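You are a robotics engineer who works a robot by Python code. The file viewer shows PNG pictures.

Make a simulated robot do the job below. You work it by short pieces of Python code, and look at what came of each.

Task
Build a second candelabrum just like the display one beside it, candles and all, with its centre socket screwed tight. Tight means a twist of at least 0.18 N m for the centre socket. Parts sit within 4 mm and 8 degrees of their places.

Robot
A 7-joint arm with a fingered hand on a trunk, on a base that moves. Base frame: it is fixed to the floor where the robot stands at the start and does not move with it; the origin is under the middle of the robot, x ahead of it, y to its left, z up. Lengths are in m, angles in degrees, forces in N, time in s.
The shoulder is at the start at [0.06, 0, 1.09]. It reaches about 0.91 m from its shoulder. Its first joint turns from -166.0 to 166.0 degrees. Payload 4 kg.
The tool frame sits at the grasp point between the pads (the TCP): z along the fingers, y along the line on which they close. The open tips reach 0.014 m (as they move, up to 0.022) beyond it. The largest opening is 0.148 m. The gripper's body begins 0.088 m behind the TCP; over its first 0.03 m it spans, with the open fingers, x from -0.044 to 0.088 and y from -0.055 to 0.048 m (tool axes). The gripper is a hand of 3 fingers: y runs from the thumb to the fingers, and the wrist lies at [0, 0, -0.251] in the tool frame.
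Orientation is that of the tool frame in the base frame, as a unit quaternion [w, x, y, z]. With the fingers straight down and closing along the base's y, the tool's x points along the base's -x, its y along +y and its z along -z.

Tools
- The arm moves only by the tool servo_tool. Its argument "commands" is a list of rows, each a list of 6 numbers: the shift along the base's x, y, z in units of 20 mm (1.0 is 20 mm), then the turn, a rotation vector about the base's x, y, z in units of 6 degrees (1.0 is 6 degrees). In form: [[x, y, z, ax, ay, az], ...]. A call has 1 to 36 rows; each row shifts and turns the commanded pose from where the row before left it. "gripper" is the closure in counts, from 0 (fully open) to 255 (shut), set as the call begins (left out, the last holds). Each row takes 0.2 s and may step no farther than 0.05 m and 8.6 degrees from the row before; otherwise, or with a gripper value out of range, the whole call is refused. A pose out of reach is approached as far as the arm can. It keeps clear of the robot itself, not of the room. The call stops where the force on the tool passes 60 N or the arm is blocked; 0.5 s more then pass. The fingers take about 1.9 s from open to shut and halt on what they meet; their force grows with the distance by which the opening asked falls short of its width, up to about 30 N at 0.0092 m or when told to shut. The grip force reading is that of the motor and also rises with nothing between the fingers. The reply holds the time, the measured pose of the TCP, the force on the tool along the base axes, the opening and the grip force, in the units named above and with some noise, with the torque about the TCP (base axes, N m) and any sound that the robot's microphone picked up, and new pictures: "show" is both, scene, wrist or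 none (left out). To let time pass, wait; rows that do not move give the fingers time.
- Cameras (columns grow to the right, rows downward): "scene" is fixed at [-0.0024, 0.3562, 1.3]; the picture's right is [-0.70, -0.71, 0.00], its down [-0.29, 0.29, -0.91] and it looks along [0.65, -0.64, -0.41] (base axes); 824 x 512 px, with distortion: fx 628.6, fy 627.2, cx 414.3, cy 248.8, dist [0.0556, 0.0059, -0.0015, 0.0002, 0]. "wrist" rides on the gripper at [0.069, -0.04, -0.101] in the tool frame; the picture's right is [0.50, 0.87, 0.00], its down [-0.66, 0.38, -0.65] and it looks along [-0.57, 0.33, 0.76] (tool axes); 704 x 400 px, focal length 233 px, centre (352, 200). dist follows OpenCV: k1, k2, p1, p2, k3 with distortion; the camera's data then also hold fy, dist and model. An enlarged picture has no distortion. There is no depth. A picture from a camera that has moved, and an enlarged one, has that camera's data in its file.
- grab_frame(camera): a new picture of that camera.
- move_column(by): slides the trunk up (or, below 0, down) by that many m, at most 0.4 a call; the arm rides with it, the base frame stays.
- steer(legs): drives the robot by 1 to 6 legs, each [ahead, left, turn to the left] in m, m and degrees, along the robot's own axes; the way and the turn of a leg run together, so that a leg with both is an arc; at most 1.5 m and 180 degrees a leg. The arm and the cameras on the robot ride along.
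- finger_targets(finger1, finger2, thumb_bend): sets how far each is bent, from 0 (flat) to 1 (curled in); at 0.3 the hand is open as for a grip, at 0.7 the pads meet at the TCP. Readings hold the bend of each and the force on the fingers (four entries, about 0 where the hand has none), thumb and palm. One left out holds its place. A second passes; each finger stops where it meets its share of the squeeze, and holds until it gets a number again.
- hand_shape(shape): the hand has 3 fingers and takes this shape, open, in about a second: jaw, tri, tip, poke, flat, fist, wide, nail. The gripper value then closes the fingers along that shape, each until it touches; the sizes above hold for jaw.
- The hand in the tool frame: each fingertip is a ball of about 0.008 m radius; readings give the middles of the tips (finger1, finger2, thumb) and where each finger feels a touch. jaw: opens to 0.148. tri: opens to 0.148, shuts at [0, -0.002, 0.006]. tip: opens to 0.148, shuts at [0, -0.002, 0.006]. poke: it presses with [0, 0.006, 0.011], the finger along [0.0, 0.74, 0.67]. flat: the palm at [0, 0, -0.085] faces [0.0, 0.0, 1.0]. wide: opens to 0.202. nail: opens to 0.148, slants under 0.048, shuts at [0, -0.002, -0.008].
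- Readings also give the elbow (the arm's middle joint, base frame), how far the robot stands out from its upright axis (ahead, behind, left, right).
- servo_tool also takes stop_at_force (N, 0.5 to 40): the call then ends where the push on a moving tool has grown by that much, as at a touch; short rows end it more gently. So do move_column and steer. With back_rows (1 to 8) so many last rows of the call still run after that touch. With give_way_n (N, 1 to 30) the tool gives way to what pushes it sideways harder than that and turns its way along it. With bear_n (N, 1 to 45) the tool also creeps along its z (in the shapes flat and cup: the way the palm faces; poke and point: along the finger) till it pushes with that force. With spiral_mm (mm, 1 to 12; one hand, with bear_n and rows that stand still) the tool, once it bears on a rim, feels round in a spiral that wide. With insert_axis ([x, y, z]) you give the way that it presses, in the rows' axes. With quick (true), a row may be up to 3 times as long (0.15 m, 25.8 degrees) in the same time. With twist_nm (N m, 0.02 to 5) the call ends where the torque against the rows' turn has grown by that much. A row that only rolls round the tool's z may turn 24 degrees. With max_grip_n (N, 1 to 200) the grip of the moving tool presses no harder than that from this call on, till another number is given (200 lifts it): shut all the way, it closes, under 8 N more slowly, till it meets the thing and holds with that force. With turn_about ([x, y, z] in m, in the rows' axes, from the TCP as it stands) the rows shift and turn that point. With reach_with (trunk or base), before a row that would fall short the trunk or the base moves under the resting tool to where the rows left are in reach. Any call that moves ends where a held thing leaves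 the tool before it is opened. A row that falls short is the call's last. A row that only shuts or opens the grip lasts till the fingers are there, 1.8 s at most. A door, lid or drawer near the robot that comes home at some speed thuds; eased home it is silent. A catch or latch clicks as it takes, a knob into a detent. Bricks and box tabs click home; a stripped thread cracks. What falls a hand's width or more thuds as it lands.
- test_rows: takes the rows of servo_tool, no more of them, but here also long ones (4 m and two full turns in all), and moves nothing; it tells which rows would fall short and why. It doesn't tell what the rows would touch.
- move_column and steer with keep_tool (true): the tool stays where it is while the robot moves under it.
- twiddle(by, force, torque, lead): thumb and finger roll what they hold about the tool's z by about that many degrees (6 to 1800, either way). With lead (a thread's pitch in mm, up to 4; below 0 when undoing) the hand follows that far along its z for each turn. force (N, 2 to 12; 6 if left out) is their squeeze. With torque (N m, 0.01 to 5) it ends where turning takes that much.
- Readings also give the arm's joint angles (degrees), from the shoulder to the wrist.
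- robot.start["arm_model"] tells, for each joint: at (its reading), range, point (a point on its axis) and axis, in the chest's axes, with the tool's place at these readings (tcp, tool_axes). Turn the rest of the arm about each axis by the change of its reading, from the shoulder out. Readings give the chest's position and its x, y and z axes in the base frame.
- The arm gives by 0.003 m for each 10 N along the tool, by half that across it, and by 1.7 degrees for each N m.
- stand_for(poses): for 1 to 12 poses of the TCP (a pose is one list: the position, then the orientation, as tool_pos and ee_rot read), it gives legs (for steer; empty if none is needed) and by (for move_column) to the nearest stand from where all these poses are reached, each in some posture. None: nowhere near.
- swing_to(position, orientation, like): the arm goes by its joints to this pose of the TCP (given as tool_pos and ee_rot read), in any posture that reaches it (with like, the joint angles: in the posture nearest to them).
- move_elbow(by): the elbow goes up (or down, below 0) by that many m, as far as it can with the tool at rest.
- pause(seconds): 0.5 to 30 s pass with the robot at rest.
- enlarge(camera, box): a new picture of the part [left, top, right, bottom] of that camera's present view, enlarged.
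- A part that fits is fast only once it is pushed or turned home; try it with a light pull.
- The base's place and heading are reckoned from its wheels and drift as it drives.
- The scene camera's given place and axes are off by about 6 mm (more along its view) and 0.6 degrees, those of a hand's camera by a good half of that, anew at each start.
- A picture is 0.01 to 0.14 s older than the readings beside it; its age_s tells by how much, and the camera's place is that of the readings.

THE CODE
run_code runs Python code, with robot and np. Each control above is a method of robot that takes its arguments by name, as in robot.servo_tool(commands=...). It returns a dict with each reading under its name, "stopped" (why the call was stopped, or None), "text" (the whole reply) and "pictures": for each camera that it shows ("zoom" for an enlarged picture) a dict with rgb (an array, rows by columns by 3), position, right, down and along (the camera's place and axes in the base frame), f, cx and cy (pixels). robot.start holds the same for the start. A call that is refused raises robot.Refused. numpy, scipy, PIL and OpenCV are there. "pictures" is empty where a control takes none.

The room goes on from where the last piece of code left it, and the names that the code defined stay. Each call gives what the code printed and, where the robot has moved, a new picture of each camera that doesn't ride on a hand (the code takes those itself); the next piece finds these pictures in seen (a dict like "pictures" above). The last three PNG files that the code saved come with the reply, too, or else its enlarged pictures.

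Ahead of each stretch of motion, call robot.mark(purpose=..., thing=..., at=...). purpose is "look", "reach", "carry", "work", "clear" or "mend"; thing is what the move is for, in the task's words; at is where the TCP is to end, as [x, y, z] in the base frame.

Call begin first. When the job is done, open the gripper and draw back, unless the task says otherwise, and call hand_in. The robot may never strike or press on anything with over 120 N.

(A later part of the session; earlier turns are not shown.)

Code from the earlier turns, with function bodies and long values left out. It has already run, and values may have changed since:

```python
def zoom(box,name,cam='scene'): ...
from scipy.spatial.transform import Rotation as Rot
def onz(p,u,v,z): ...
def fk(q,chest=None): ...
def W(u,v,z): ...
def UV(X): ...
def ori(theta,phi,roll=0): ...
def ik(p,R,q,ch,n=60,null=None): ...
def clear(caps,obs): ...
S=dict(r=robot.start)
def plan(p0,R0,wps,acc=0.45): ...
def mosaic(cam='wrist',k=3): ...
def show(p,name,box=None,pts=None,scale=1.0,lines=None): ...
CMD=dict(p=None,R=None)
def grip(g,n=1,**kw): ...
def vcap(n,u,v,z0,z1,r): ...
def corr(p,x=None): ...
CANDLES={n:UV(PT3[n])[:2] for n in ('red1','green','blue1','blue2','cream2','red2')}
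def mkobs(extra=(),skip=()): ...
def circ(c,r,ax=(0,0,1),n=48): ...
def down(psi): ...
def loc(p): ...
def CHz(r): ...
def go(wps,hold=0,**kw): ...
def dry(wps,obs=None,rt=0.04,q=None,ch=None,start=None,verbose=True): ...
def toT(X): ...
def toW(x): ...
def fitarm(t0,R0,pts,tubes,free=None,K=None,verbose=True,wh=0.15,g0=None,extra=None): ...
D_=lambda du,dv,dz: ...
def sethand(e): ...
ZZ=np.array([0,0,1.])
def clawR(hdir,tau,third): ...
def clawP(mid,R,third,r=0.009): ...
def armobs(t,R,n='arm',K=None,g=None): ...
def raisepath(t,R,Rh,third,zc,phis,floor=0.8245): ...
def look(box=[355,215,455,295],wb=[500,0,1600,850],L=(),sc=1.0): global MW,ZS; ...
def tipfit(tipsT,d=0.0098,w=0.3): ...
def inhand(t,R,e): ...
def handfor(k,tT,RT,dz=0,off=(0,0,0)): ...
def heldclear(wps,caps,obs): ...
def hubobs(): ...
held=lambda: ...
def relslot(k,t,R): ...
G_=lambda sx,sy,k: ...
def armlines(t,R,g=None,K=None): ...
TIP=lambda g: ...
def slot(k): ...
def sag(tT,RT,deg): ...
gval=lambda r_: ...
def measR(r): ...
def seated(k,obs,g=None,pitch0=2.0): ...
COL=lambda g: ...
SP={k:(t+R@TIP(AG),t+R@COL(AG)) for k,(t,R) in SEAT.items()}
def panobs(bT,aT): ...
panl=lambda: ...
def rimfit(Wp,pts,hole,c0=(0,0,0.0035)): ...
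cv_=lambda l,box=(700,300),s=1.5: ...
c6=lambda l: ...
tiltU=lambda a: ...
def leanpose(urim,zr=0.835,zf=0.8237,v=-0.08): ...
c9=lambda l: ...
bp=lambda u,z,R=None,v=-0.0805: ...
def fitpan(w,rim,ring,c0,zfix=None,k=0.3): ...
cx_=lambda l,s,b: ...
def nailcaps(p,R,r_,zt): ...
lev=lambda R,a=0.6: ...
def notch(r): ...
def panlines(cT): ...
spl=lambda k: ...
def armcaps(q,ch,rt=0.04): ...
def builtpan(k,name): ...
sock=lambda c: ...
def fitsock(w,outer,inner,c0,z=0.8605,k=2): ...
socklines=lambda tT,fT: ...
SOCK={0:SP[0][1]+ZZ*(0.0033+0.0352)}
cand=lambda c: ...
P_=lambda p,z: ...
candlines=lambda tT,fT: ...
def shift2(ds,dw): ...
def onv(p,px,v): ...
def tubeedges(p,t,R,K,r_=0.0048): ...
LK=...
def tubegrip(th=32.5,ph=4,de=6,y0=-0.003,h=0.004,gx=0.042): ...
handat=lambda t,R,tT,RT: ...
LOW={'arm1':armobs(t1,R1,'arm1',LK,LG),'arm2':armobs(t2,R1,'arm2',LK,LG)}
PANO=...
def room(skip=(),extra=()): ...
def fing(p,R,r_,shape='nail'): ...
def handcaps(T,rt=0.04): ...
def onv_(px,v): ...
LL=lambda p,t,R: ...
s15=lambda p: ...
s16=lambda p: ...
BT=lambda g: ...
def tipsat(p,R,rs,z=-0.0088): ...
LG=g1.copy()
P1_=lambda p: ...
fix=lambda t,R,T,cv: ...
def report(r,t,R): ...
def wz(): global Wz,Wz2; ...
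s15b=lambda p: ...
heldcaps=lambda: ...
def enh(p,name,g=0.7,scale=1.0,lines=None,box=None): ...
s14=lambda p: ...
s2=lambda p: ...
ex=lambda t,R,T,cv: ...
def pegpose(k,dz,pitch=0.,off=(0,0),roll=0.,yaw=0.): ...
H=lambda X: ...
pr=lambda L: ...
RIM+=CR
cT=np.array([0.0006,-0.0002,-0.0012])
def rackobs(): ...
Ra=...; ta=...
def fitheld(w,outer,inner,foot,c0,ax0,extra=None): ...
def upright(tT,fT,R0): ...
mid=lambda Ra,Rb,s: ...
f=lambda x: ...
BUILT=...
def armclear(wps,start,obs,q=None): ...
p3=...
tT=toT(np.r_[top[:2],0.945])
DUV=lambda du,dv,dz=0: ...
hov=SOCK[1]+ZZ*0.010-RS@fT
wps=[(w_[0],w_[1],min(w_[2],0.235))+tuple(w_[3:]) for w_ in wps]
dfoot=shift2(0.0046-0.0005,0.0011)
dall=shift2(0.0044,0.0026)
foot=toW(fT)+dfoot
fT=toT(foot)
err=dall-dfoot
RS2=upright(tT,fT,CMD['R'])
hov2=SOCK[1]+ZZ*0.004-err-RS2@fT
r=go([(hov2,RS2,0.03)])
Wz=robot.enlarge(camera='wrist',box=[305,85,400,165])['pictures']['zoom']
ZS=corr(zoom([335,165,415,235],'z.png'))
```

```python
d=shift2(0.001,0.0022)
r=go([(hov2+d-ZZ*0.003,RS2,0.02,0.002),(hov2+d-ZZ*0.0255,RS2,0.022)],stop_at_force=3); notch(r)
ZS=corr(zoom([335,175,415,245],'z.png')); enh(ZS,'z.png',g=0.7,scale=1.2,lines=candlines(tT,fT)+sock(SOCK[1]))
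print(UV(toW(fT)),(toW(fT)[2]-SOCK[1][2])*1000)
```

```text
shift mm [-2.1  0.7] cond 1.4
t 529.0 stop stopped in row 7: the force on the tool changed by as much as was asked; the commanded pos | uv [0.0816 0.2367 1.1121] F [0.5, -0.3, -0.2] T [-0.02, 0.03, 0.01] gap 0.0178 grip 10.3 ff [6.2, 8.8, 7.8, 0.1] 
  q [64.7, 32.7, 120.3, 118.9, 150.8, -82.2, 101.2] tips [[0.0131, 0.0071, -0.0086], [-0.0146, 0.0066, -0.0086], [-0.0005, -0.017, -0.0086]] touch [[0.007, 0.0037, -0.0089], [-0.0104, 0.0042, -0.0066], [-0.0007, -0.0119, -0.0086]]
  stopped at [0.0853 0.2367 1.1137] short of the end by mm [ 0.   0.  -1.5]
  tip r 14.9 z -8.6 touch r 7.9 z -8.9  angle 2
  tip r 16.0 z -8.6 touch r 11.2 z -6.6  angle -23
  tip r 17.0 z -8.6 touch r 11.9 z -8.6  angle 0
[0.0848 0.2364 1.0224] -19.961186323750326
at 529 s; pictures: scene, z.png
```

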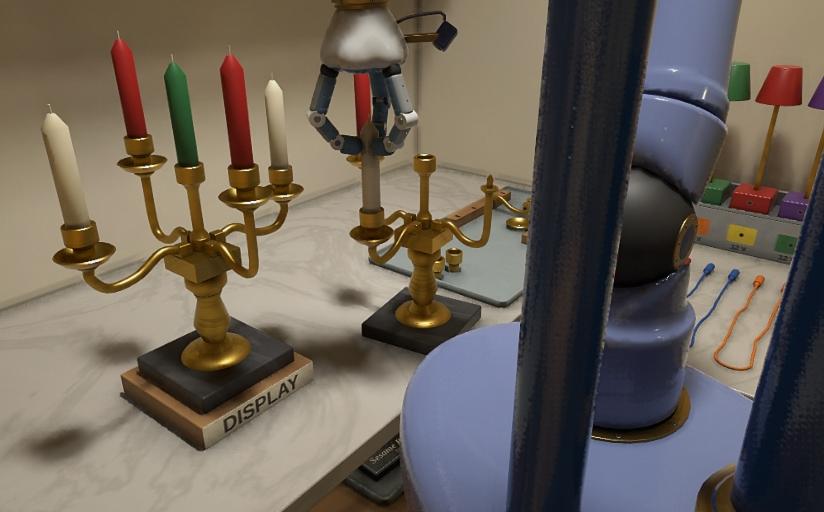

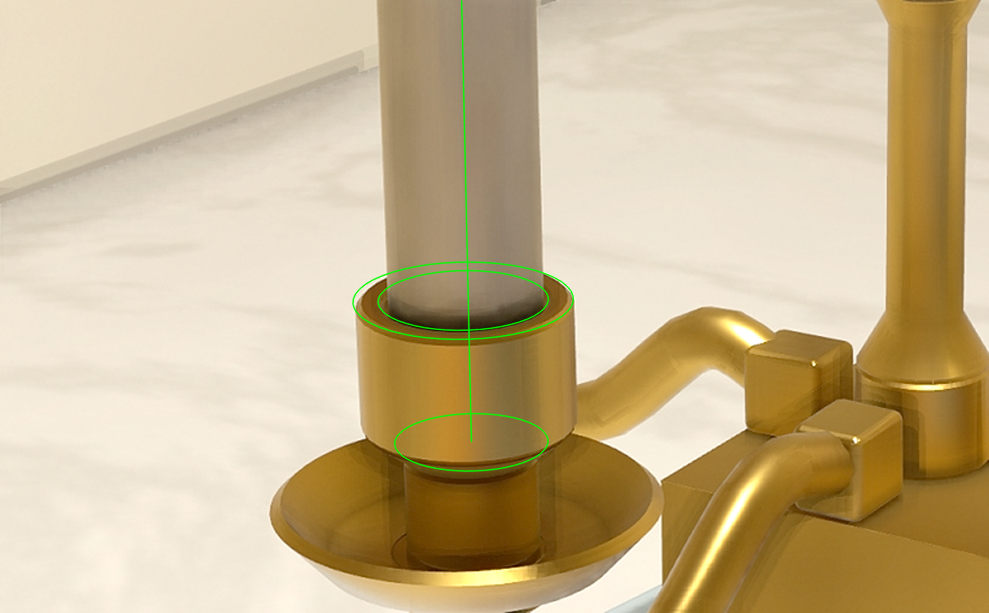

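```python
for n in CANDLES: print(n,CANDLES[n])
CANDLES.update(green=np.array([0.1123,-0.3263]),blue1=np.array([0.1128,-0.391]),blue2=np.array([0.068,-0.2935]),red2=np.array([0.0680,-0.4238]),cream1=np.array([0.1128,-0.4565]))
LOW['arm2']=armobs(ta,Ra,'arm2',LK,LG)
RIM[:]=[o for o in RIM if o[0]!='crack']+[('crack',W(a,b_,z),W(c,d,z),0.002) for (a,b_,c,d) in ((0.047,-0.239,0.130,-0.239),(0.130,-0.239,0.130,-0.48)) for z in (0.8415,0.834,0.827)]
RIM+=[('arack',W(u_,-0.08,z),W(u_,-0.43,z),0.003) for u_,z in ((0.2705,0.8425),(0.2705,0.833),(0.281,0.8425),(0.291,0.8425))]
BUILT+=[vcap('Lcandle',*UV(SOCK[1])[:2],1.03,1.14,0.0105),vcap('Lcandle',*UV(SOCK[1])[:2],1.14,1.152,0.002)]
PANO.pop('pan2',None)
OB=room(skip=('rack','arm2_'))+RIM
print([o[0] for o in mkobs(skip=('rod','cs','arm1','arm2'))])
cur=CMD['p'].copy(); Rc=CMD['R'].copy()
g3=p3-ZZ*0.001
for psi in (-110,-100,-95,-90,-85,-80,-70,20,30,40):
    Rg=lev(down(psi)); T=np.eye(4); T[:3,:3]=Rg; T[:3,3]=g3
    cl=sorted(set((clear([c_],[o for o in OB if o[0]!='pan3']) for c_ in handcaps(T,0.0375))))[:4]
    print(psi,[(float(a),b_,c_) for a,b_,c_ in cl])
```

```text
green [ 0.1093 -0.3243]
blue1 [ 0.1094 -0.3897]
blue2 [ 0.0646 -0.292 ]
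red2 [ 0.0647 -0.4221]
cream1 [ 0.1095 -0.4551]
['Dstem', 'Dhub', 'Dcandle', 'Dpan', 'Darm', 'Dcandle', 'Dpan', 'Darm', 'Dcandle', 'Dpan', 'Darm', 'Dcandle', 'Dpan', 'Darm', 'green', 'blue1', 'blue2', 'red2', 'cream1', 'rack']
-110 [(-0.0074, 'f1m', 'crack'), (-0.0064, 'f1', 'crack'), (0.0021, 'f1p', 'green'), (0.0052, 'palmrim', 'green')]
-100 [(-0.0021, 'f1m', 'crack'), (-0.0011, 'f1', 'crack'), (0.0062, 'palmrim', 'green'), (0.0065, 'palmrim', 'green')]
-95 [(0.0013, 'f1m', 'crack'), (0.0023, 'f1', 'crack'), (0.0063, 'palmrim', 'green'), (0.0077, 'palmrim', 'green')]
-90 [(0.0052, 'f1m', 'crack'), (0.0052, 'f2m', 'crack'), (0.0059, 'palmrim', 'green'), (0.0062, 'f1', 'crack')]
-85 [(0.0013, 'f2m', 'crack'), (0.0023, 'f2', 'crack'), (0.005, 'palmrim', 'green'), (0.007, 'f1m', 'arm2collar')]
-80 [(-0.0021, 'f2m', 'crack'), (-0.0011, 'f2', 'crack'), (0.0029, 'f1m', 'arm2collar'), (0.004, 'palmrim', 'green')]
-70 [(-0.0074, 'f2m', 'crack'), (-0.0064, 'f2', 'crack'), (-0.0061, 'f1m', 'arm2collar'), (0.0001, 'f1p', 'arm2')]
20 [(-0.002, 'f2m', 'crack'), (-0.001, 'f2', 'crack'), (0.0076, 'palmrim', 'green'), (0.0132, 'f2p', 'green')]
30 [(0.0053, 'f2m', 'crack'), (0.0055, 'thm', 'crack'), (0.0063, 'f2', 'crack'), (0.0065, 'th', 'crack')]
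40 [(-0.0016, 'thm', 'crack'), (-0.0006, 'th', 'crack'), (0.0025, 'f2m', 'arm2collar'), (0.0076, 'f2p', 'arm2')]
at 529 s; pictures: none, as the robot has not moved
```

```python
Rg=lev(down(-90))
w1=[(cur+ZZ*0.055,Rc,0.1)]
w2=[(W(0.07,0.12,1.165),mid(Rc,Rg,0.3),0.22),(W(0.095,-0.08,1.12),mid(Rc,Rg,0.8),0.235),(g3+DUV(-0.004,0.02,0.145),Rg,0.235),(g3+DUV(0.003,0,0.032),Rg,0.15)]
q=dry(w1,obs=[o for o in OB if o[0]!='Lcandle'],rt=0.025); q=dry(w2,obs=OB,rt=0.037,start=w1[-1][:2],q=q); armclear(w2,w1[-1][:2],OB)
q=dry([(g3,Rg)],obs=[o for o in OB if o[0]!='pan3'],rt=0.037,start=w2[-1][:2],q=q)
```

```text
rows 4 ikerr 0.0000 clear 0.0679 ('f2p', 'Dcandle') q_end [ 65.  32. 124. 110. 153. -91. 100.] elbow [-0.187  0.069  1.386] margin [99. 85. 23. 30. 11. 24. 71.] maxstep 3.0
 test: every row is in reach
rows 19 ikerr 0.0000 clear 0.0065 ('f1', 'arm2collar') q_end [ 38.  88.  94.  24.  88. -93. -42.] elbow [-0.04  -0.062  1.102] margin [94. 30. 22. 22. 12.  3. 75.] maxstep 15.0
  arm links (np.float64(0.0463), 'wrist', 'green')
rows 3 ikerr 0.0000 clear 0.0054 ('f1m', 'crack') q_end [ 40.  91.  93.  28.  87. -90. -41.] elbow [-0.049 -0.067  1.085] margin [124.  27.  53.  24.  77.  23. 130.] maxstep 2.0
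at 529 s; pictures: scene
```

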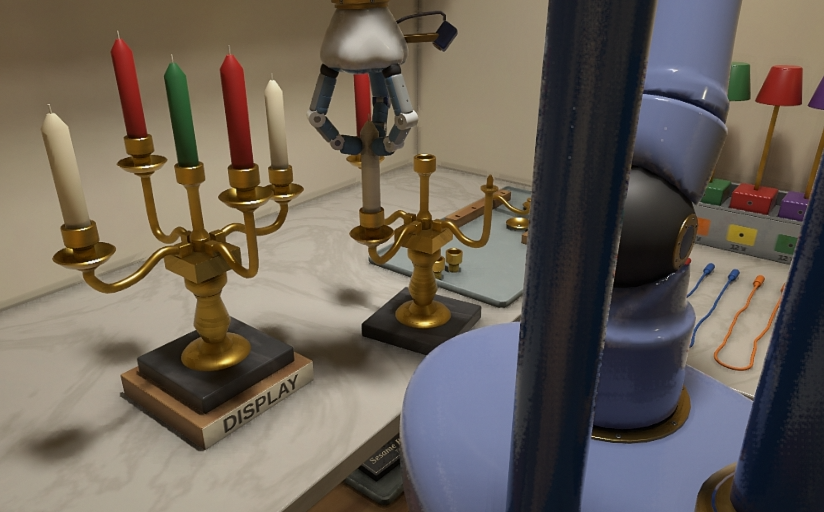

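```python
w2=[(W(0.07,0.12,1.165),mid(Rc,Rg,0.3),0.22),(W(0.095,-0.08,1.115),mid(Rc,ori(5,-55,-35),0.8),0.235),(g3+DUV(-0.002,0.018,0.14),ori(3,-55,-35),0.235),(g3+DUV(0.0005,0.003,0.032),Rg,0.14)]
q=dry(w1,obs=[o for o in OB if o[0]!='Lcandle'],rt=0.025,verbose=False); q=dry(w2,obs=OB,rt=0.037,start=w1[-1][:2],q=q)
wc=min(clear(handcaps(np.block([[R_,p_[:,None]],[np.zeros((1,3)),1]]),0.037),OB) for p_,R_ in plan(*w1[-1][:2],[(a,b_,0.05) for a,b_,*_ in w2])); print(wc)
if wc[0]>0.006:
    robot.mark(purpose='clear',thing='left cream candle',at=[float(x) for x in w1[-1][0]])
    r=grip(gval(0.025)); r=go(w1)
    robot.mark(purpose='reach',thing='third drip pan',at=[float(x) for x in g3])
    r=go(w2,gripper=gval(0.037))
    MW=mosaic(); w=loc(MW); show(w,'m.png',box=[500,50,1700,900],scale=1.2,lines=[circ(p3,0.0264)]+[np.array([W(0.132,-0.24,0.8435),W(0.132,-0.4,0.8435)])]+cand(W(*CANDLES['green'],0)))
    ZS=corr(zoom([335,95,445,255],'z.png'))
```

```text
rows 19 ikerr 0.0000 clear 0.0102 ('f1', 'arm2collar') q_end [ 41.  89.  94.  30.  88. -93. -40.] elbow [-0.054 -0.069  1.101] margin [94. 29. 22. 28. 12.  6. 75.] maxstep 13.0
(np.float64(0.0102), 'f1', 'arm2collar')
t 530.4 stop  | uv [0.0817 0.2343 1.1112] F [0.02, 0.01, 0.26] T [0.05, 0.04, 0.02] gap 0.0326 grip 0.1 ff [0.1, 0.1, 0.0, 0.0] 
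  q [64.9, 32.8, 120.3, 119.0, 150.6, -82.3, 101.1] tips [[0.0221, 0.0136, -0.0092], [-0.0222, 0.0114, -0.0082], [0.0004, -0.0247, -0.0085]] touch None
t 531.6 stop  | uv [0.0807 0.233  1.168 ] F [0.4, -0.1, 0.7] T [-0.01, 0.0, -0.01] gap 0.0327 grip 0.0 ff [0.0, 0.0, 0.0, 0.0] 
  q [65.4, 32.6, 124.7, 110.3, 152.7, -91.4, 99.9] tips [[0.0221, 0.0136, -0.0092], [-0.0222, 0.0114, -0.0082], [0.0004, -0.0247, -0.0085]] touch None
  cmd-meas mm [3.6 3.7 1.6] deg [-0.72  0.19  0.36]
t 535.9 stop  | uv [ 0.172  -0.3036  0.8639] F [0.4, -0.3, 0.6] T [0.01, 0.0, 0.01] gap 0.0575 grip 0.0 ff [0.0, 0.0, 0.1, 0.0] 
  q [42.9, 84.9, 79.9, 34.4, 101.4, -87.2, -38.3] tips [[0.0323, 0.019, -0.0026], [-0.0326, 0.0176, -0.0023], [0.0002, -0.0371, -0.0018]] touch None
  cmd-meas mm [2.2 0.9 3.3] deg [-0.64 -0.6   0.39]
at 536 s; pictures: scene, m.png, z.png
```

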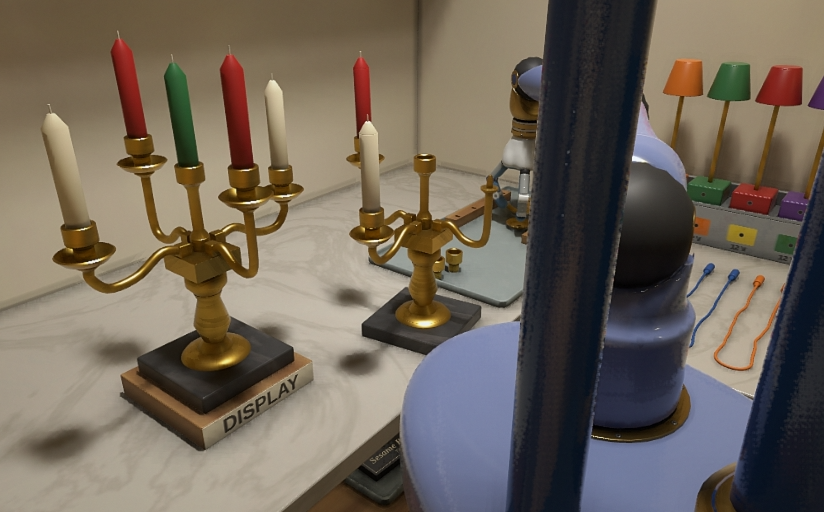

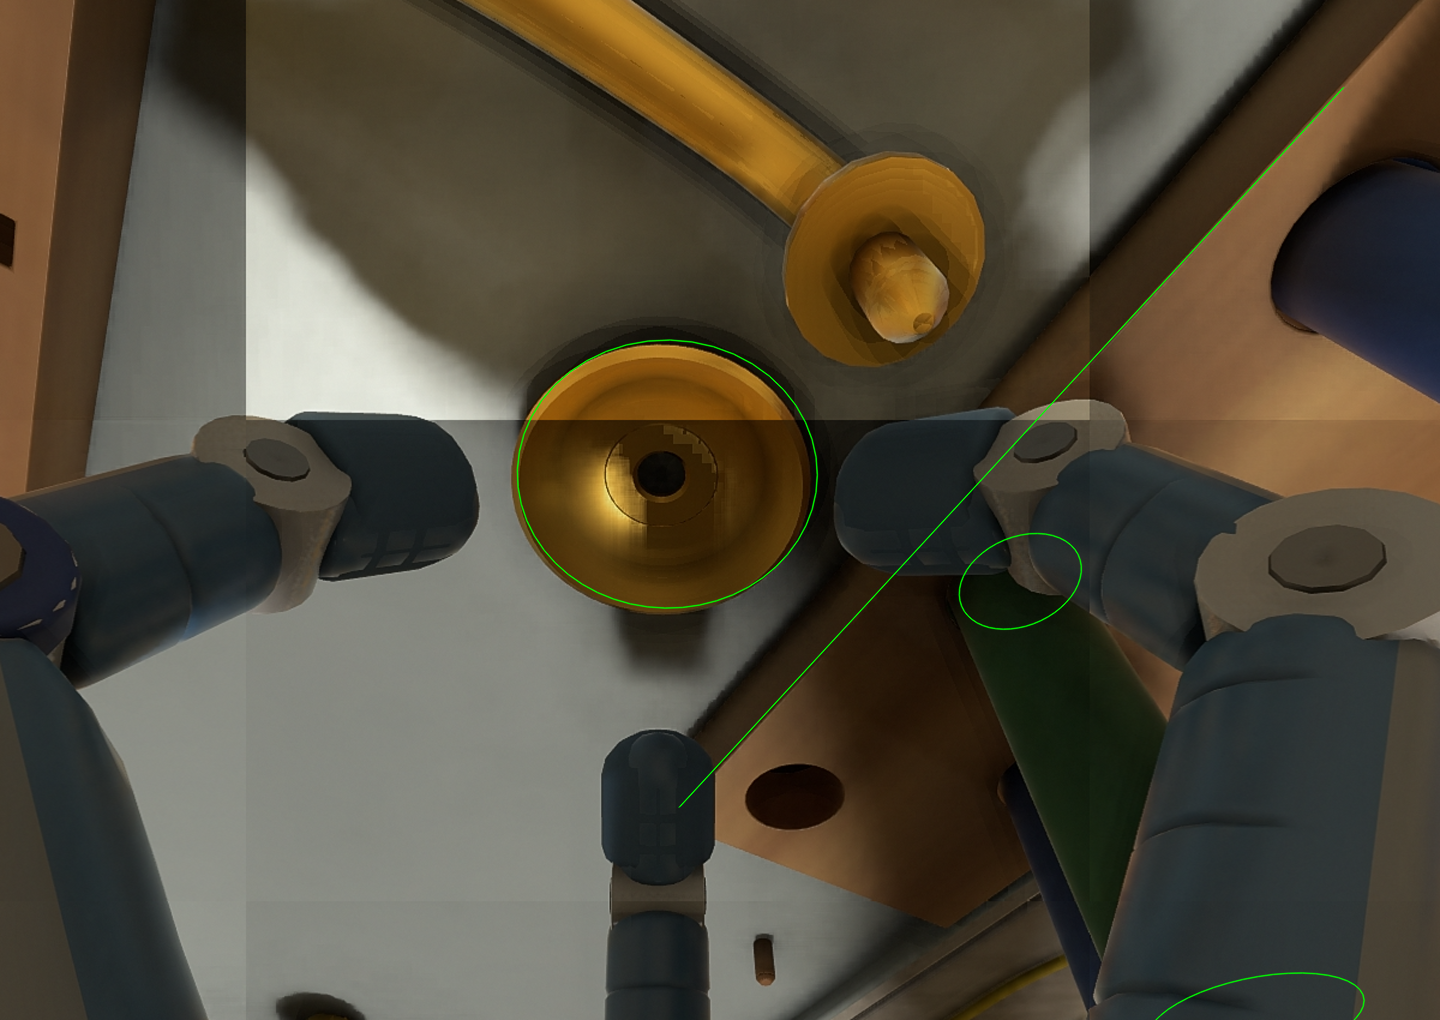

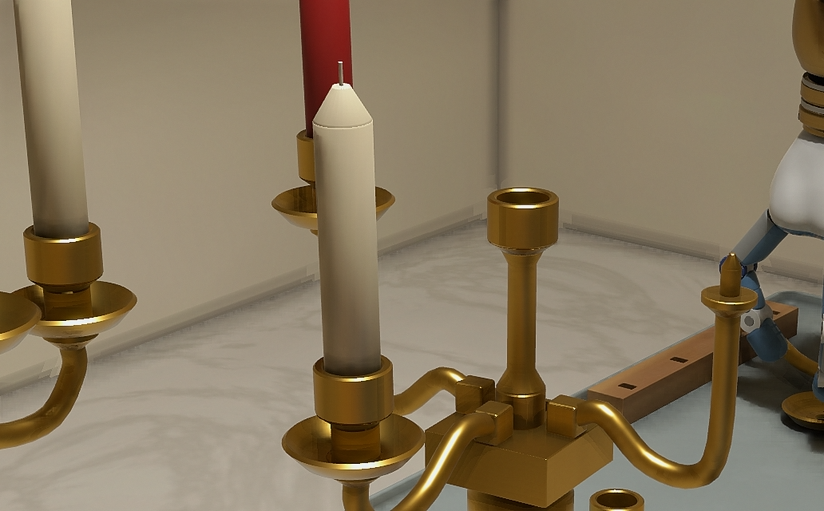

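```python
B_=[500,50]
rim=cx_([(512,478),(522,428),(556,381),(608,352),(662,344),(718,354),(768,386),(800,432),(810,480),(797,533),(762,577),(712,605),(660,614),(605,604),(556,575),(522,528)],1.2,B_)
ring=cx_([(604,475),(620,440),(660,423),(700,439),(718,475),(701,511),(660,526),(620,510)],1.2,B_)
c3=fitpan(w,rim,ring,p3,zfix=0.8352)
print('rack edge',[UV(onz(w,*cx_(p_,1.2,B_),0.8435))[:2].round(4).tolist() for p_ in [(1430,0),(1200,235),(850,608),(720,752)]])
g3=c3-ZZ*0.0008+DUV(0.0004,0)
r=go([(g3+ZZ*0.018,Rg,0.05,0.005),(g3+ZZ*0.003,Rg,0.03)],stop_at_force=3)
MW=mosaic(); show(loc(MW),'m.png',box=[600,250,1500,900],scale=1.4,lines=[circ(c3,0.0264)])
```

```text
pan edge centre [ 0.1744 -0.3053  0.8362] [-0.3 -0.2  0.1  0.1  0.1  0.2 -0.  -0.1 -0.1 -0.1 -0.   0.2  0.4  0.3  0.2 -0.1 -0.1 -0.1  0.2 -0.1  0.  -0.1 -0.1 -0.1  0.3]
rack edge [[0.1314, -0.4101], [0.1329, -0.3803], [0.1341, -0.3059], [0.1339, -0.2605]]
t 537.4 stop  | uv [ 0.1719 -0.306   0.836 ] F [0.4, -0.7, -0.3] T [-0.01, 0.01, -0.01] gap 0.0575 grip 0.1 ff [0.0, 0.0, 0.0, 0.0] 
  q [42.2, 87.3, 79.1, 32.9, 100.8, -85.1, -39.1] tips [[0.0323, 0.019, -0.0026], [-0.0326, 0.0176, -0.0023], [0.0002, -0.0371, -0.0018]] touch None
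  cmd-meas mm [2.1 1.5 2.9] deg [-0.69 -0.68  0.41]
at 537 s; pictures: scene, m.png
```

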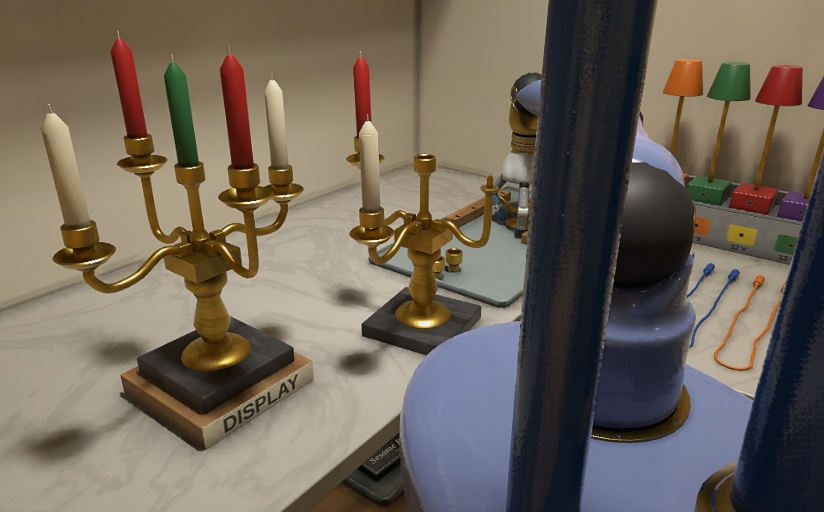

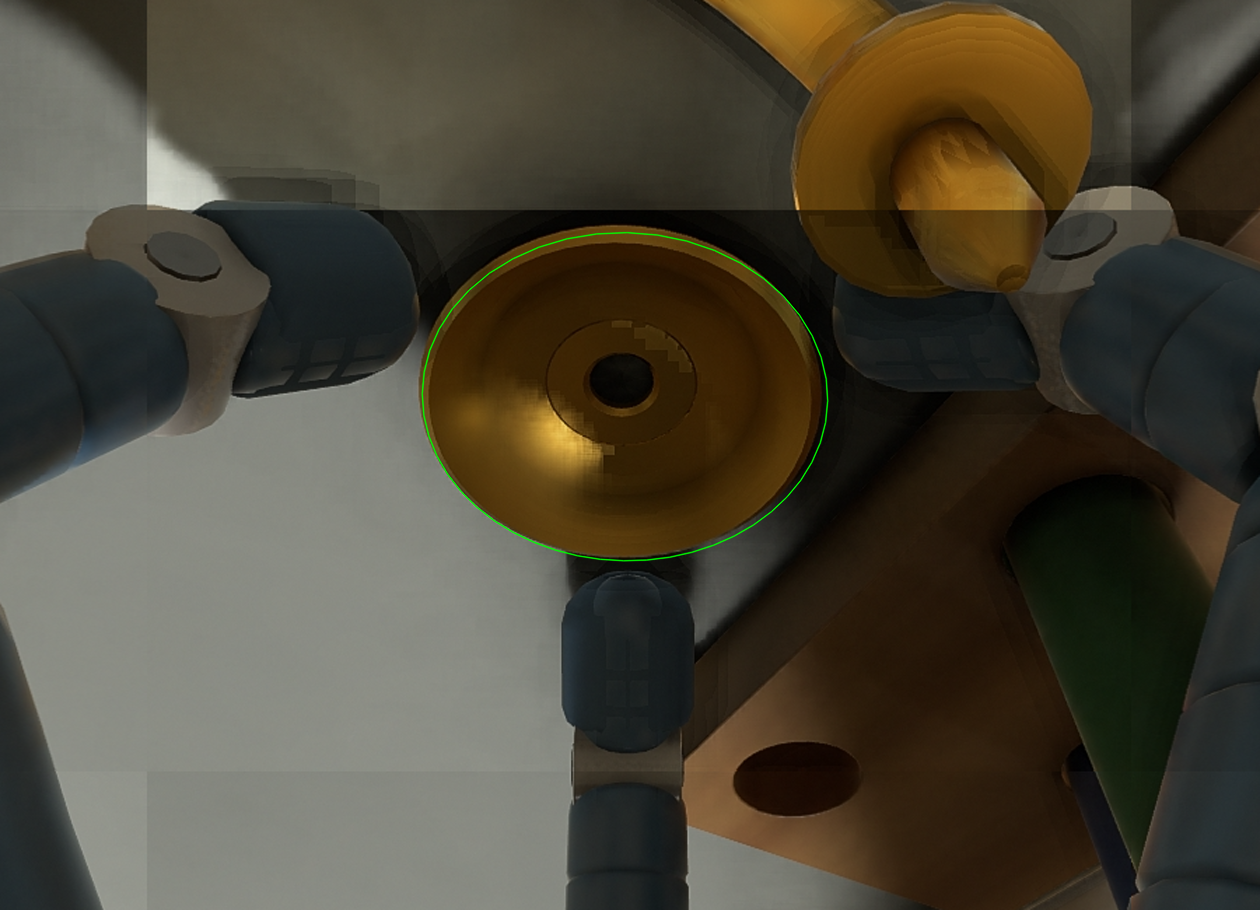

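```python
cc=toW([0.0006,-0.0004,0.0023]); g3=cc-ZZ*0.0009
r=go([(g3,Rg,0.03)])
r=grip(gval(0.026),n=1,max_grip_n=7); notch(r)
tz=[t_[2] for t_ in (r.get('touch') or []) if t_]
if len(tz)==3 and max(tz)<0.002 and min(tz)>-0.003:
    r=go([(g3-ZZ*0.0028,Rg,0.01)],hold=2,stop_at_force=6); notch(r)
MW=mosaic(); show(loc(MW),'m.png',box=[600,250,1500,900],scale=1.2,lines=panlines(cT))
```

```text
t 538.1 stop  | uv [ 0.1725 -0.3078  0.8321] F [-0.1, 0.7, 0.5] T [0.0, -0.02, 0.02] gap 0.0575 grip 0.2 ff [0.0, 0.0, 0.0, 0.1] 
  q [41.7, 87.7, 79.0, 31.7, 100.8, -84.9, -39.7] tips [[0.0323, 0.019, -0.0026], [-0.0326, 0.0176, -0.0023], [0.0002, -0.0371, -0.0018]] touch None
  cmd-meas mm [2.1 2.1 2.5] deg [-0.72 -0.62  0.37]
t 539.2 stop  | uv [ 0.1725 -0.3078  0.832 ] F [0.1, 0.28, 0.27] T [-0.01, -0.01, 0.01] gap 0.0486 grip 5.0 ff [0.8, 1.5, 1.0, 0.0] 
  q [41.7, 87.7, 79.0, 31.7, 100.8, -84.9, -39.7] tips [[0.0259, 0.0152, -0.0071], [-0.026, 0.0144, -0.0063], [0.0005, -0.0315, -0.0058]] touch [[0.0214, 0.0125, -0.0022], [-0.0211, 0.0126, -0.0014], [0.0001, -0.0277, -0.0005]]
  tip r 30.0 z -7.1 touch r 24.8 z -2.2  angle -43
  tip r 29.7 z -6.3 touch r 24.6 z -1.4  angle -44
  tip r 31.5 z -5.8 touch r 27.7 z -0.5  angle -54
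t 540.1 stop  | uv [ 0.1724 -0.3078  0.8324] F [0.28, -0.18, 4.47] T [0.02, 0.02, 0.01] gap 0.0465 grip 7.2 ff [7.2, 6.9, 6.8, 0.0] 
  q [41.5, 87.9, 78.9, 31.4, 100.7, -84.8, -39.8] tips [[0.0244, 0.0144, -0.0086], [-0.0247, 0.0137, -0.0093], [0.0001, -0.0306, -0.007]] touch [[0.0208, 0.0125, -0.0022], [-0.0203, 0.0135, -0.0024], [0.0017, -0.0261, -0.0018]]
  cmd-meas mm [2.  2.1 1.1] deg [-0.71 -0.61  0.31]
  tip r 28.3 z -8.6 touch r 24.3 z -2.2  angle -58
  tip r 28.2 z -9.3 touch r 24.4 z -2.4  angle -61
  tip r 30.6 z -7.0 touch r 26.2 z -1.8  angle -49
at 540 s; pictures: scene, m.png
```

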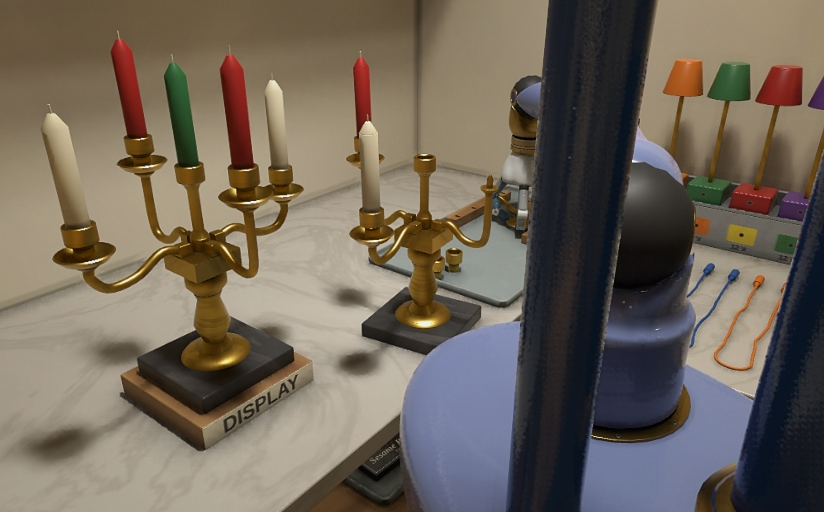

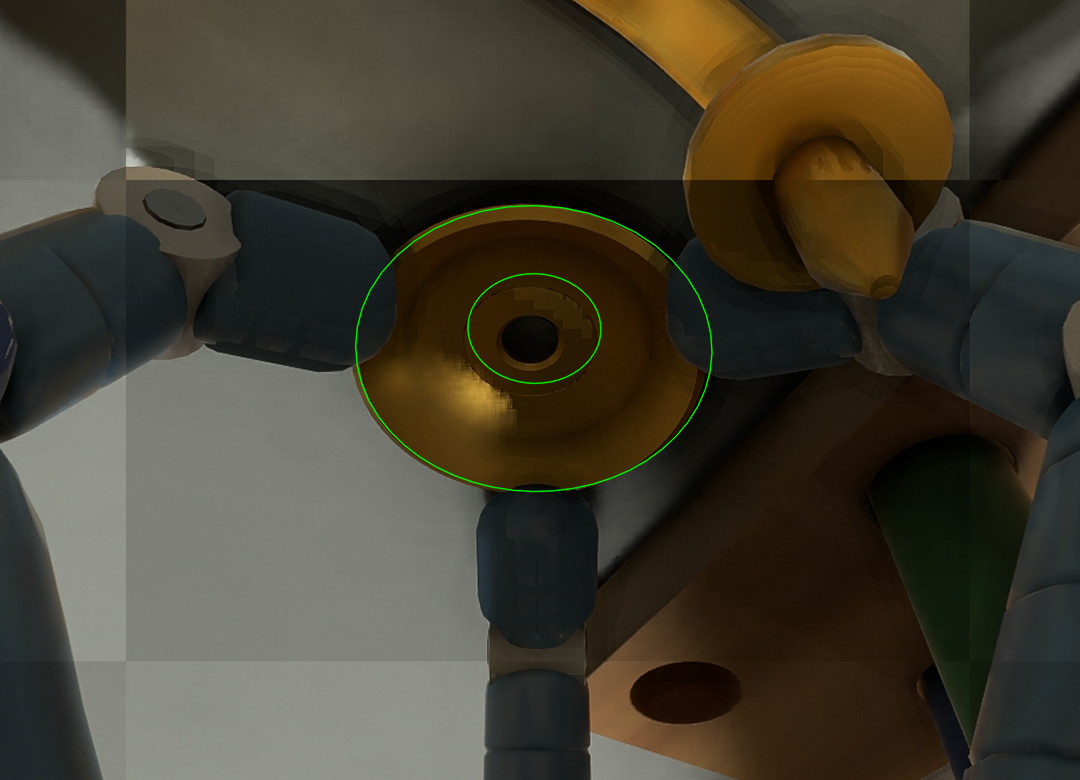

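```python
PANO.pop('pan3',None); OB=room(skip=('rack',))+RIM
cT=np.array([0.0004,-0.0004,-0.0013])
pancaps=[('pan',a,b_,0.003) for a,b_ in zip(circ([0,0,0.001],0.025,ZZ,8)[:-1],circ([0,0,0.001],0.025,ZZ,8)[1:])]+[('panb',np.array([0,0,0.0]),np.array([0,0,0.0001]),0.009)]
for psi in (-143,-23):
    RA=lev(down(psi)); hov=SP[2][0]+ZZ*(0.008+0.0095)-RA@cT
    wps=[(g3+DUV(0.001,0.005,0.03),Rg,0.05,0.01),(g3+DUV(0.0,0.025,0.135),Rg,0.18),(W(0.09,-0.12,1.09),mid(Rg,RA,0.5),0.22),(hov+DUV(0.003,-0.03,0.035),RA,0.2,0.02),(hov+ZZ*0.012,RA,0.1,0.008),(hov,RA,0.06)]
    q=dry(wps,obs=OB,rt=0.03); heldclear(wps,pancaps,[o for o in OB if o[0] not in('A','crack')])
    q=dry([(hov-ZZ*0.026,RA)],obs=OB,rt=0.039,start=(hov,RA),q=q)
```

```text
rows 21 ikerr 0.0000 clear 0.0072 ('f1m', 'arm2collar') q_end [ 97.  45. 127. 130. 145. -82.  69.] elbow [-0.311  0.037  1.346] margin [ 67.  31.  19.  17.  18.  18. 103.] maxstep 14.0
 test: every row is in reach
 held clear (np.float64(0.0183), 'pan', 'arm2collar')
rows 2 ikerr 0.0000 clear 0.0199 ('f1', 'Acollar') q_end [ 96.  44. 124. 133. 143. -78.  70.] elbow [-0.309  0.035  1.345] margin [ 67.  73.  22.  14.  20.  35. 102.] maxstep 2.0
rows 21 ikerr 0.0000 clear 0.0072 ('f1m', 'arm2collar') q_end [ 82.  61. 128. 129. 136. -96. -35.] elbow [-0.278 -0.044  1.271] margin [ 82.  31.  18.  18.  27.  13. 131.] maxstep 14.0
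 test: every row is in reach
 held clear (np.float64(0.0183), 'pan', 'arm2collar')
rows 2 ikerr 0.0000 clear 0.0201 ('th', 'Acollar') q_end [ 82.  63. 125. 133. 133. -93. -34.] elbow [-0.279 -0.049  1.263] margin [ 82.  55.  21.  14.  29.  21. 137.] maxstep 2.0
at 540 s; pictures: scene
```

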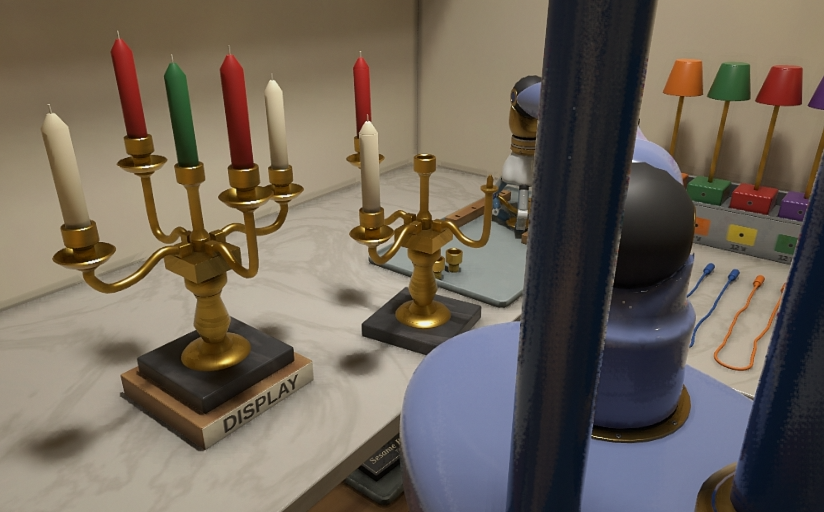

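```python
RA=lev(down(-143)); hov=SP[2][0]+ZZ*(0.008+0.0095)-RA@cT
wps=[(g3+DUV(0.001,0.005,0.03),Rg,0.045,0.01),(g3+DUV(0.0,0.025,0.135),Rg,0.18),(W(0.09,-0.12,1.09),mid(Rg,RA,0.5),0.22),(hov+DUV(0.003,-0.03,0.035),RA,0.2,0.02),(hov+ZZ*0.012,RA,0.1,0.008),(hov,RA,0.06)]
robot.mark(purpose='carry',thing='third drip pan to the front arm',at=[float(x) for x in hov-ZZ*0.025])
r=go(wps[:1]); notch(r)
tz=[t_[2] for t_ in (r.get('touch') or []) if t_]
if len(tz)==3 and max(tz)<0.0005 and not r['stopped']:
    r=go(wps[1:]); notch(r)
MW,ZS=look(box=[460,150,520,210],wb=[750,350,1350,800],L=panlines(cT)+spl(2),sc=1.8)
```

```text
t 541.4 stop  | uv [ 0.1727 -0.3022  0.8631] F [-0.3, 0.1, 0.2] T [0.02, 0.05, -0.02] gap 0.0465 grip 6.8 ff [7.1, 6.5, 6.6, 0.1] 
  q [43.0, 84.8, 79.5, 34.9, 101.6, -87.0, -37.8] tips [[0.0246, 0.0131, -0.0082], [-0.0247, 0.0137, -0.0093], [0.0001, -0.0306, -0.007]] touch [[0.02, 0.0134, -0.0014], [-0.0199, 0.0128, -0.002], [0.0024, -0.0263, -0.0017]]
  cmd-meas mm [3.2 2.3 2.7] deg [-0.62 -0.6   0.38]
  tip r 27.9 z -8.2 touch r 24.1 z -1.4  angle -61
  tip r 28.2 z -9.3 touch r 23.7 z -2.0  angle -58
  tip r 30.6 z -7.0 touch r 26.4 z -1.7  angle -52
t 545.5 stop  | uv [0.0062 0.1029 1.0802] F [0.0, 0.2, 0.2] T [-0.01, 0.01, -0.01] gap 0.0426 grip 5.9 ff [8.5, 5.5, 6.0, 0.0] 
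  q [95.0, 46.6, 126.8, 130.3, 143.0, -84.0, 71.1] tips [[0.0248, 0.0157, -0.0087], [-0.0253, 0.0148, -0.0077], [0.0, -0.0296, -0.0077]] touch [[0.0198, 0.014, -0.0016], [-0.0207, 0.0138, -0.0013], [0.002, -0.0247, -0.001]]
  cmd-meas mm [2.5 1.9 2.9] deg [-0.85  0.28  0.29]
  tip r 29.4 z -8.7 touch r 24.2 z -1.6  angle -54
  tip r 29.3 z -7.7 touch r 24.9 z -1.3  angle -55
  tip r 29.6 z -7.7 touch r 24.8 z -1.0  angle -54
at 545 s; pictures: scene, m.png, z.png
```

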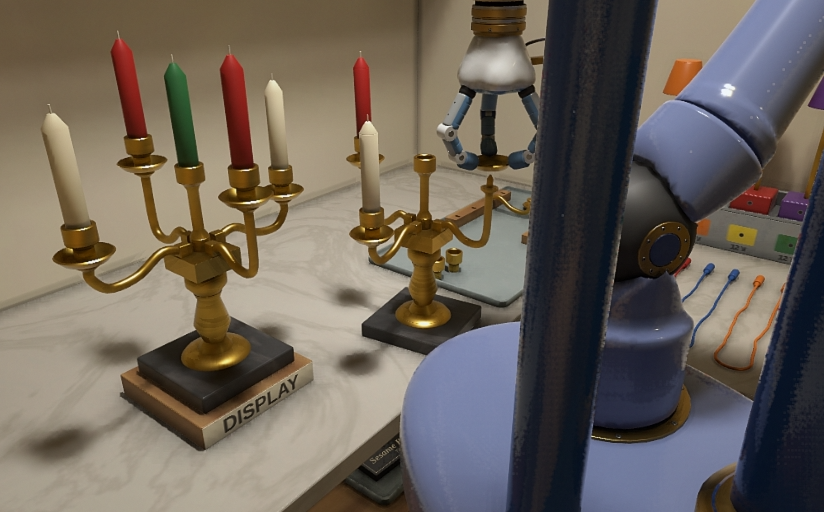

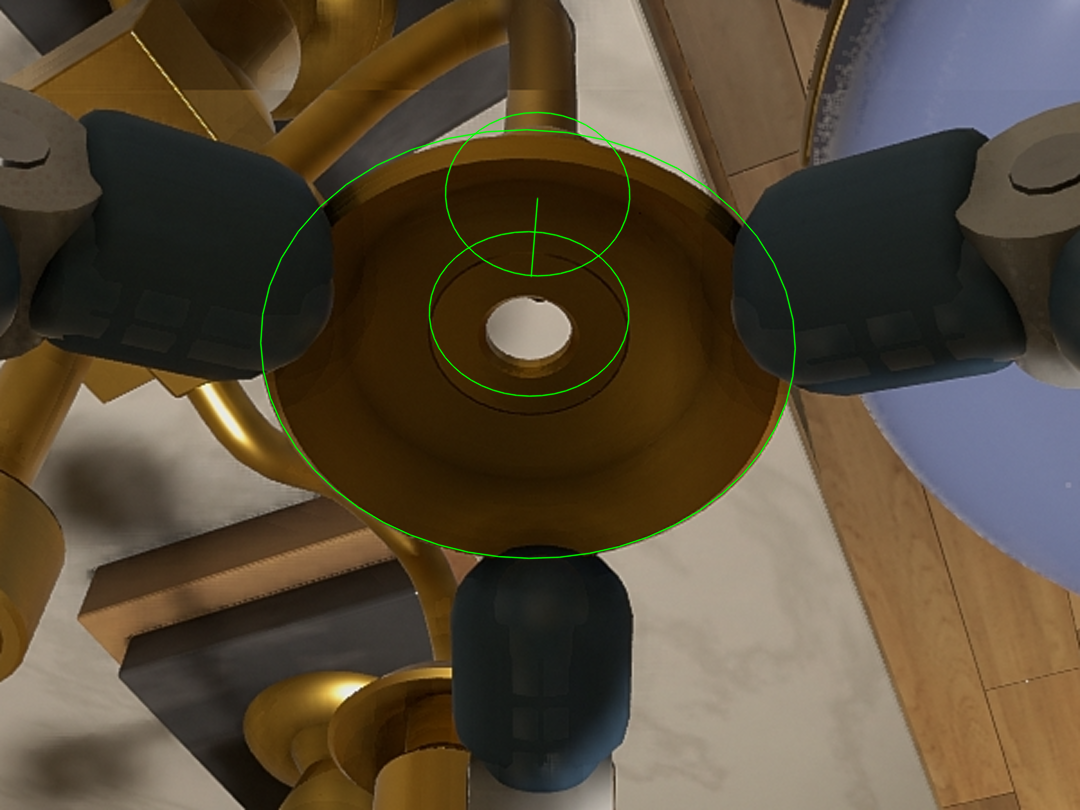

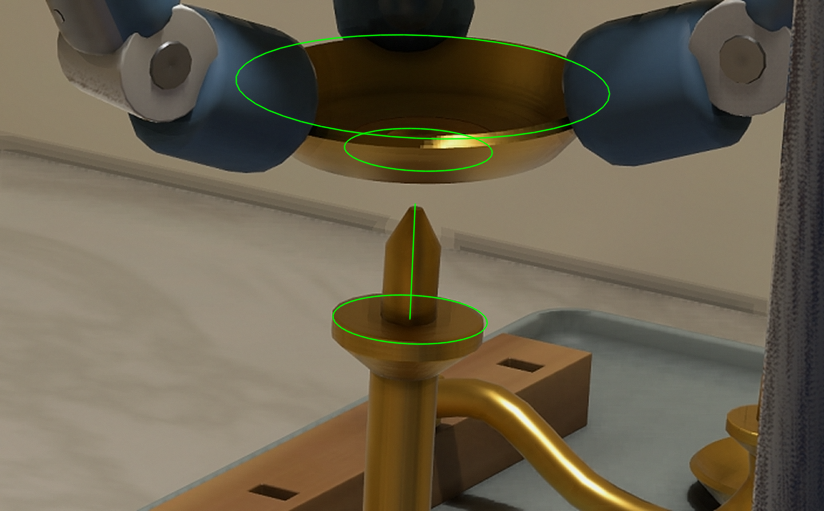

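```python
d=shift2(-0.0021,0.0009)
tgt=hov+d-ZZ*(0.008+0.0173+0.002)
r=go([(hov+d-ZZ*0.003,RA,0.02,0.002),(tgt,RA,0.02)],stop_at_force=2.8); notch(r)
MW,ZS=look(box=[460,160,520,220],wb=[750,350,1350,800],L=spl(2),sc=1.4)
```

```text
shift mm [-0.1  3. ] cond 1.7
t 547.7 stop stopped in row 8: the force on the tool changed by as much as was asked; the commanded pos | uv [0.0059 0.1069 1.0576] F [0.1, -0.1, 0.3] T [0.0, -0.01, -0.02] gap 0.0425 grip 7.1 ff [8.4, 5.9, 5.6, 0.0] 
  q [94.3, 46.5, 124.4, 133.7, 141.4, -80.0, 72.5] tips [[0.0248, 0.0157, -0.0087], [-0.0251, 0.0161, -0.0078], [0.0, -0.0296, -0.0077]] touch [[0.0214, 0.0142, -0.0015], [-0.0195, 0.0138, -0.0017], [0.002, -0.0255, -0.002]]
  stopped at [0.0084 0.1073 1.0604] short of the end by mm [ 0.   0.  -4.2]
  tip r 29.4 z -8.7 touch r 25.7 z -1.5  angle -63
  tip r 29.8 z -7.8 touch r 23.9 z -1.7  angle -46
  tip r 29.6 z -7.7 touch r 25.6 z -2.0  angle -55
at 548 s; pictures: scene, m.png, z.png
```

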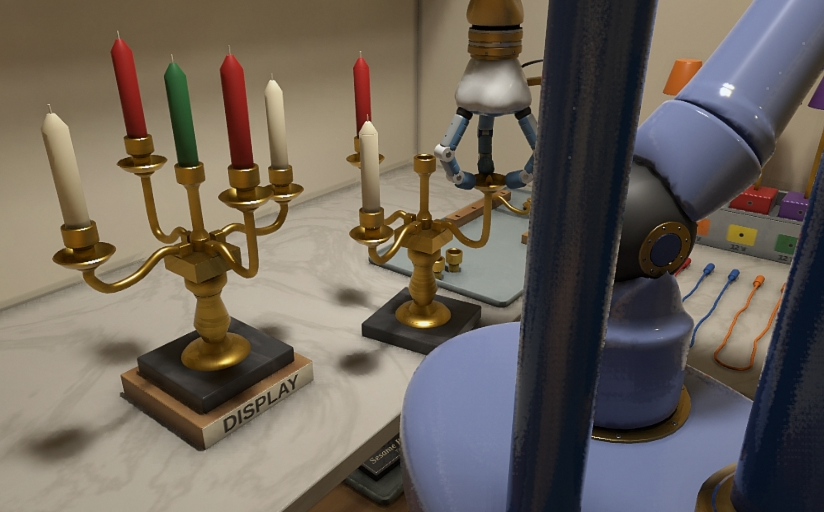

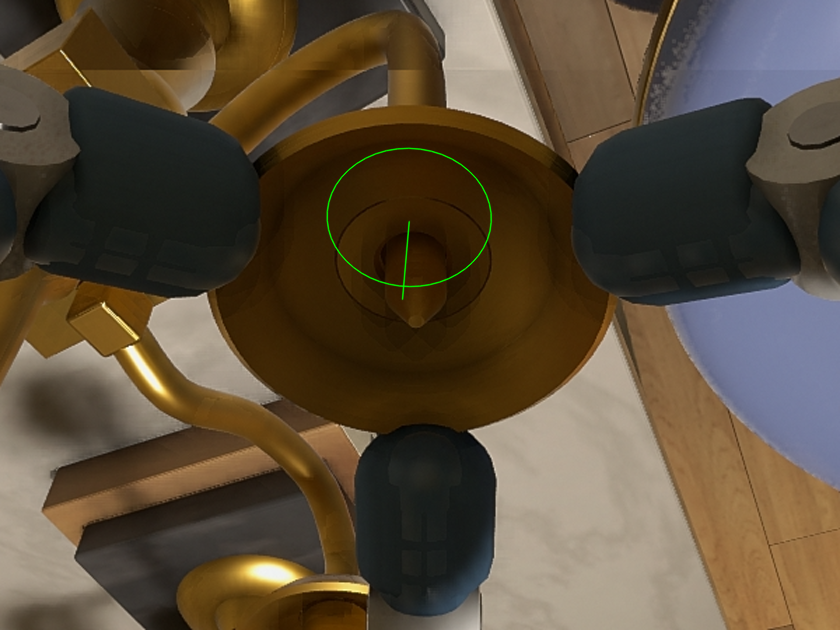

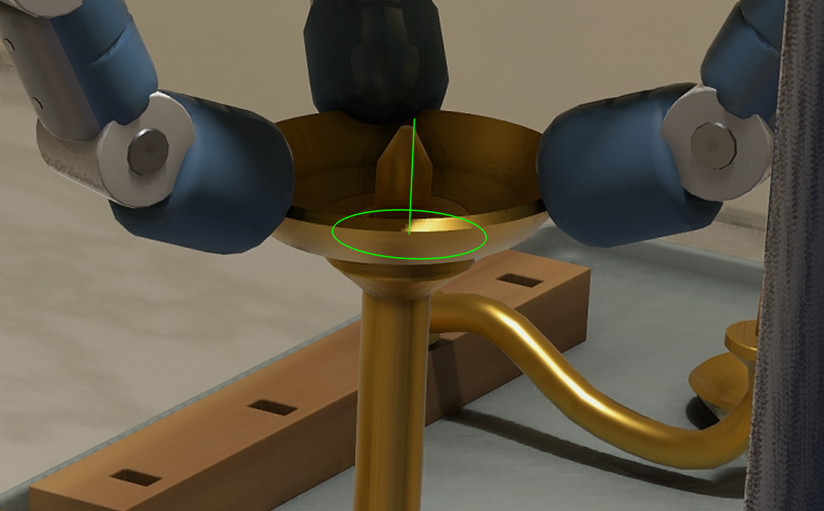

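```python
BUILT+=builtpan(2,'Apan')
Asock=[vcap('Asock',*UV(SP[2][1])[:2],1.06,1.075,0.0155)]+[('Asock',a,b_,0.001) for a,b_ in zip(circ(SP[2][1]+ZZ*0.0385,0.0135,ZZ,8)[:-1],circ(SP[2][1]+ZZ*0.0385,0.0135,ZZ,8)[1:])]
AO=[o for o in BUILT if o[0].startswith('A')]+Asock
q0=np.array([42.2,87.3,79.1,32.9,100.8,-85.1,-39.1]); ch=CHz(S['r'])
def reach(p,R,q0=q0,p0=None):
    q=q0.copy(); T=fk(q,ch)[0]
    for s in np.linspace(0,1,15)[1:]: q,e=ik(T[:3,3]*(1-s)+p*s,mid(T[:3,:3],R,s),q,ch)
    return q,e
for name,p,ths,az in (('cream1',W(0.1128,-0.4565,0.915),(20,24,28),-66),('red2',W(0.068,-0.4238,0.915),(12,15,18),-68),('pan4',W(0.193,-0.416,0.835),(20,25,30),-59)):
    for th in ths:
        q,e=reach(p,ori(th,az,-30)); print(name,th,'err %.4f'%e,q.round(0),'elbow',UV(fk(q,ch)[1][3]).round(3),clear(armcaps(q,ch)[:3],AO))
```

```text
cream1 20 err 0.0141 [ 45.  84.  81.  18.  97. -73. -50.] elbow [-0.078 -0.079  1.122] (np.float64(0.0769), 'upper', 'Apan')
cream1 24 err 0.0000 [ 49.  83.  80.  25.  96. -69. -45.] elbow [-0.097 -0.086  1.125] (np.float64(0.0878), 'upper', 'Apan')
cream1 28 err 0.0000 [ 56.  82.  79.  41.  92. -63. -36.] elbow [-0.14  -0.096  1.132] (np.float64(0.1105), 'upper', 'Apan')
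red2 12 err 0.0000 [ 47.  82.  80.  18. 100. -82. -50.] elbow [-0.089 -0.082  1.129] (np.float64(0.0844), 'upper', 'Apan')
red2 15 err 0.0000 [ 56.  81.  80.  36.  98. -78. -41.] elbow [-0.14  -0.095  1.138] (np.float64(0.1111), 'upper', 'Apan')
red2 18 err 0.0000 [ 60.  80.  80.  45.  97. -74. -36.] elbow [-0.165 -0.099  1.143] (np.float64(0.1231), 'upper', 'Apan')
pan4 20 err 0.0142 [ 39.  90.  79.  19.  96. -66. -49.] elbow [-0.045 -0.065  1.082] (np.float64(0.0491), 'upper', 'Apan')
pan4 25 err 0.0000 [ 44.  89.  78.  30.  93. -61. -42.] elbow [-0.071 -0.077  1.086] (np.float64(0.0666), 'upper', 'Apan')
pan4 30 err 0.0000 [ 51.  88.  76.  45.  87. -54. -31.] elbow [-0.111 -0.092  1.093] (np.float64(0.0906), 'upper', 'Apan')
at 548 s; pictures: none, as the robot has not moved
```

```python
cur=CMD['p'].copy(); Rc=CMD['R'].copy(); OB=room(skip=('rack',))+RIM
sA=W(0.173,-0.021,0.8605); Rg=lev(down(-135)); g=np.r_[sA[:2],0.845]
w1=[(cur+ZZ*0.03,Rc,0.08)]
w2=[(W(0.03,0.04,1.11),Rc,0.15),(W(0.14,-0.04,1.06),Rg,0.2),(g+DUV(0,-0.005,0.12),Rg,0.2),(g+ZZ*0.034,Rg,0.14)]
q=dry(w1,obs=[o for o in OB if o[0]!='Apan'],rt=0.039); q=dry(w2,obs=OB,rt=0.035,start=w1[-1][:2],q=q); armclear(w2,w1[-1][:2],OB)
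q=dry([(g,Rg)],obs=[o for o in OB if o[0]!='sA'],rt=0.027,start=w2[-1][:2],q=q)
```

```text
rows 3 ikerr 0.0000 clear 0.0233 ('th', 'A') q_end [ 95.  46. 128. 129. 144. -85.  71.] elbow [-0.308  0.027  1.339] margin [ 69.  71.  19.  15.  20.  30. 100.] maxstep 2.0
 test: every row is in reach
rows 14 ikerr 0.0000 clear 0.0207 ('f1', 'sA') q_end [ 54.  63.  74. 106. 113. -68.  60.] elbow [-0.134 -0.065  1.234] margin [ 70.  55.  21.  20.  20.  27. 102.] maxstep 8.0
  arm links (np.float64(0.0792), 'wrist', 'Bpan')
rows 3 ikerr 0.0000 clear 0.0111 ('f2', 'rimL') q_end [ 53.  66.  70. 106. 109. -65.  62.] elbow [-0.126 -0.07   1.218] margin [110.  52.  74.  41.  52.  48. 110.] maxstep 2.0
at 548 s; pictures: scene
```

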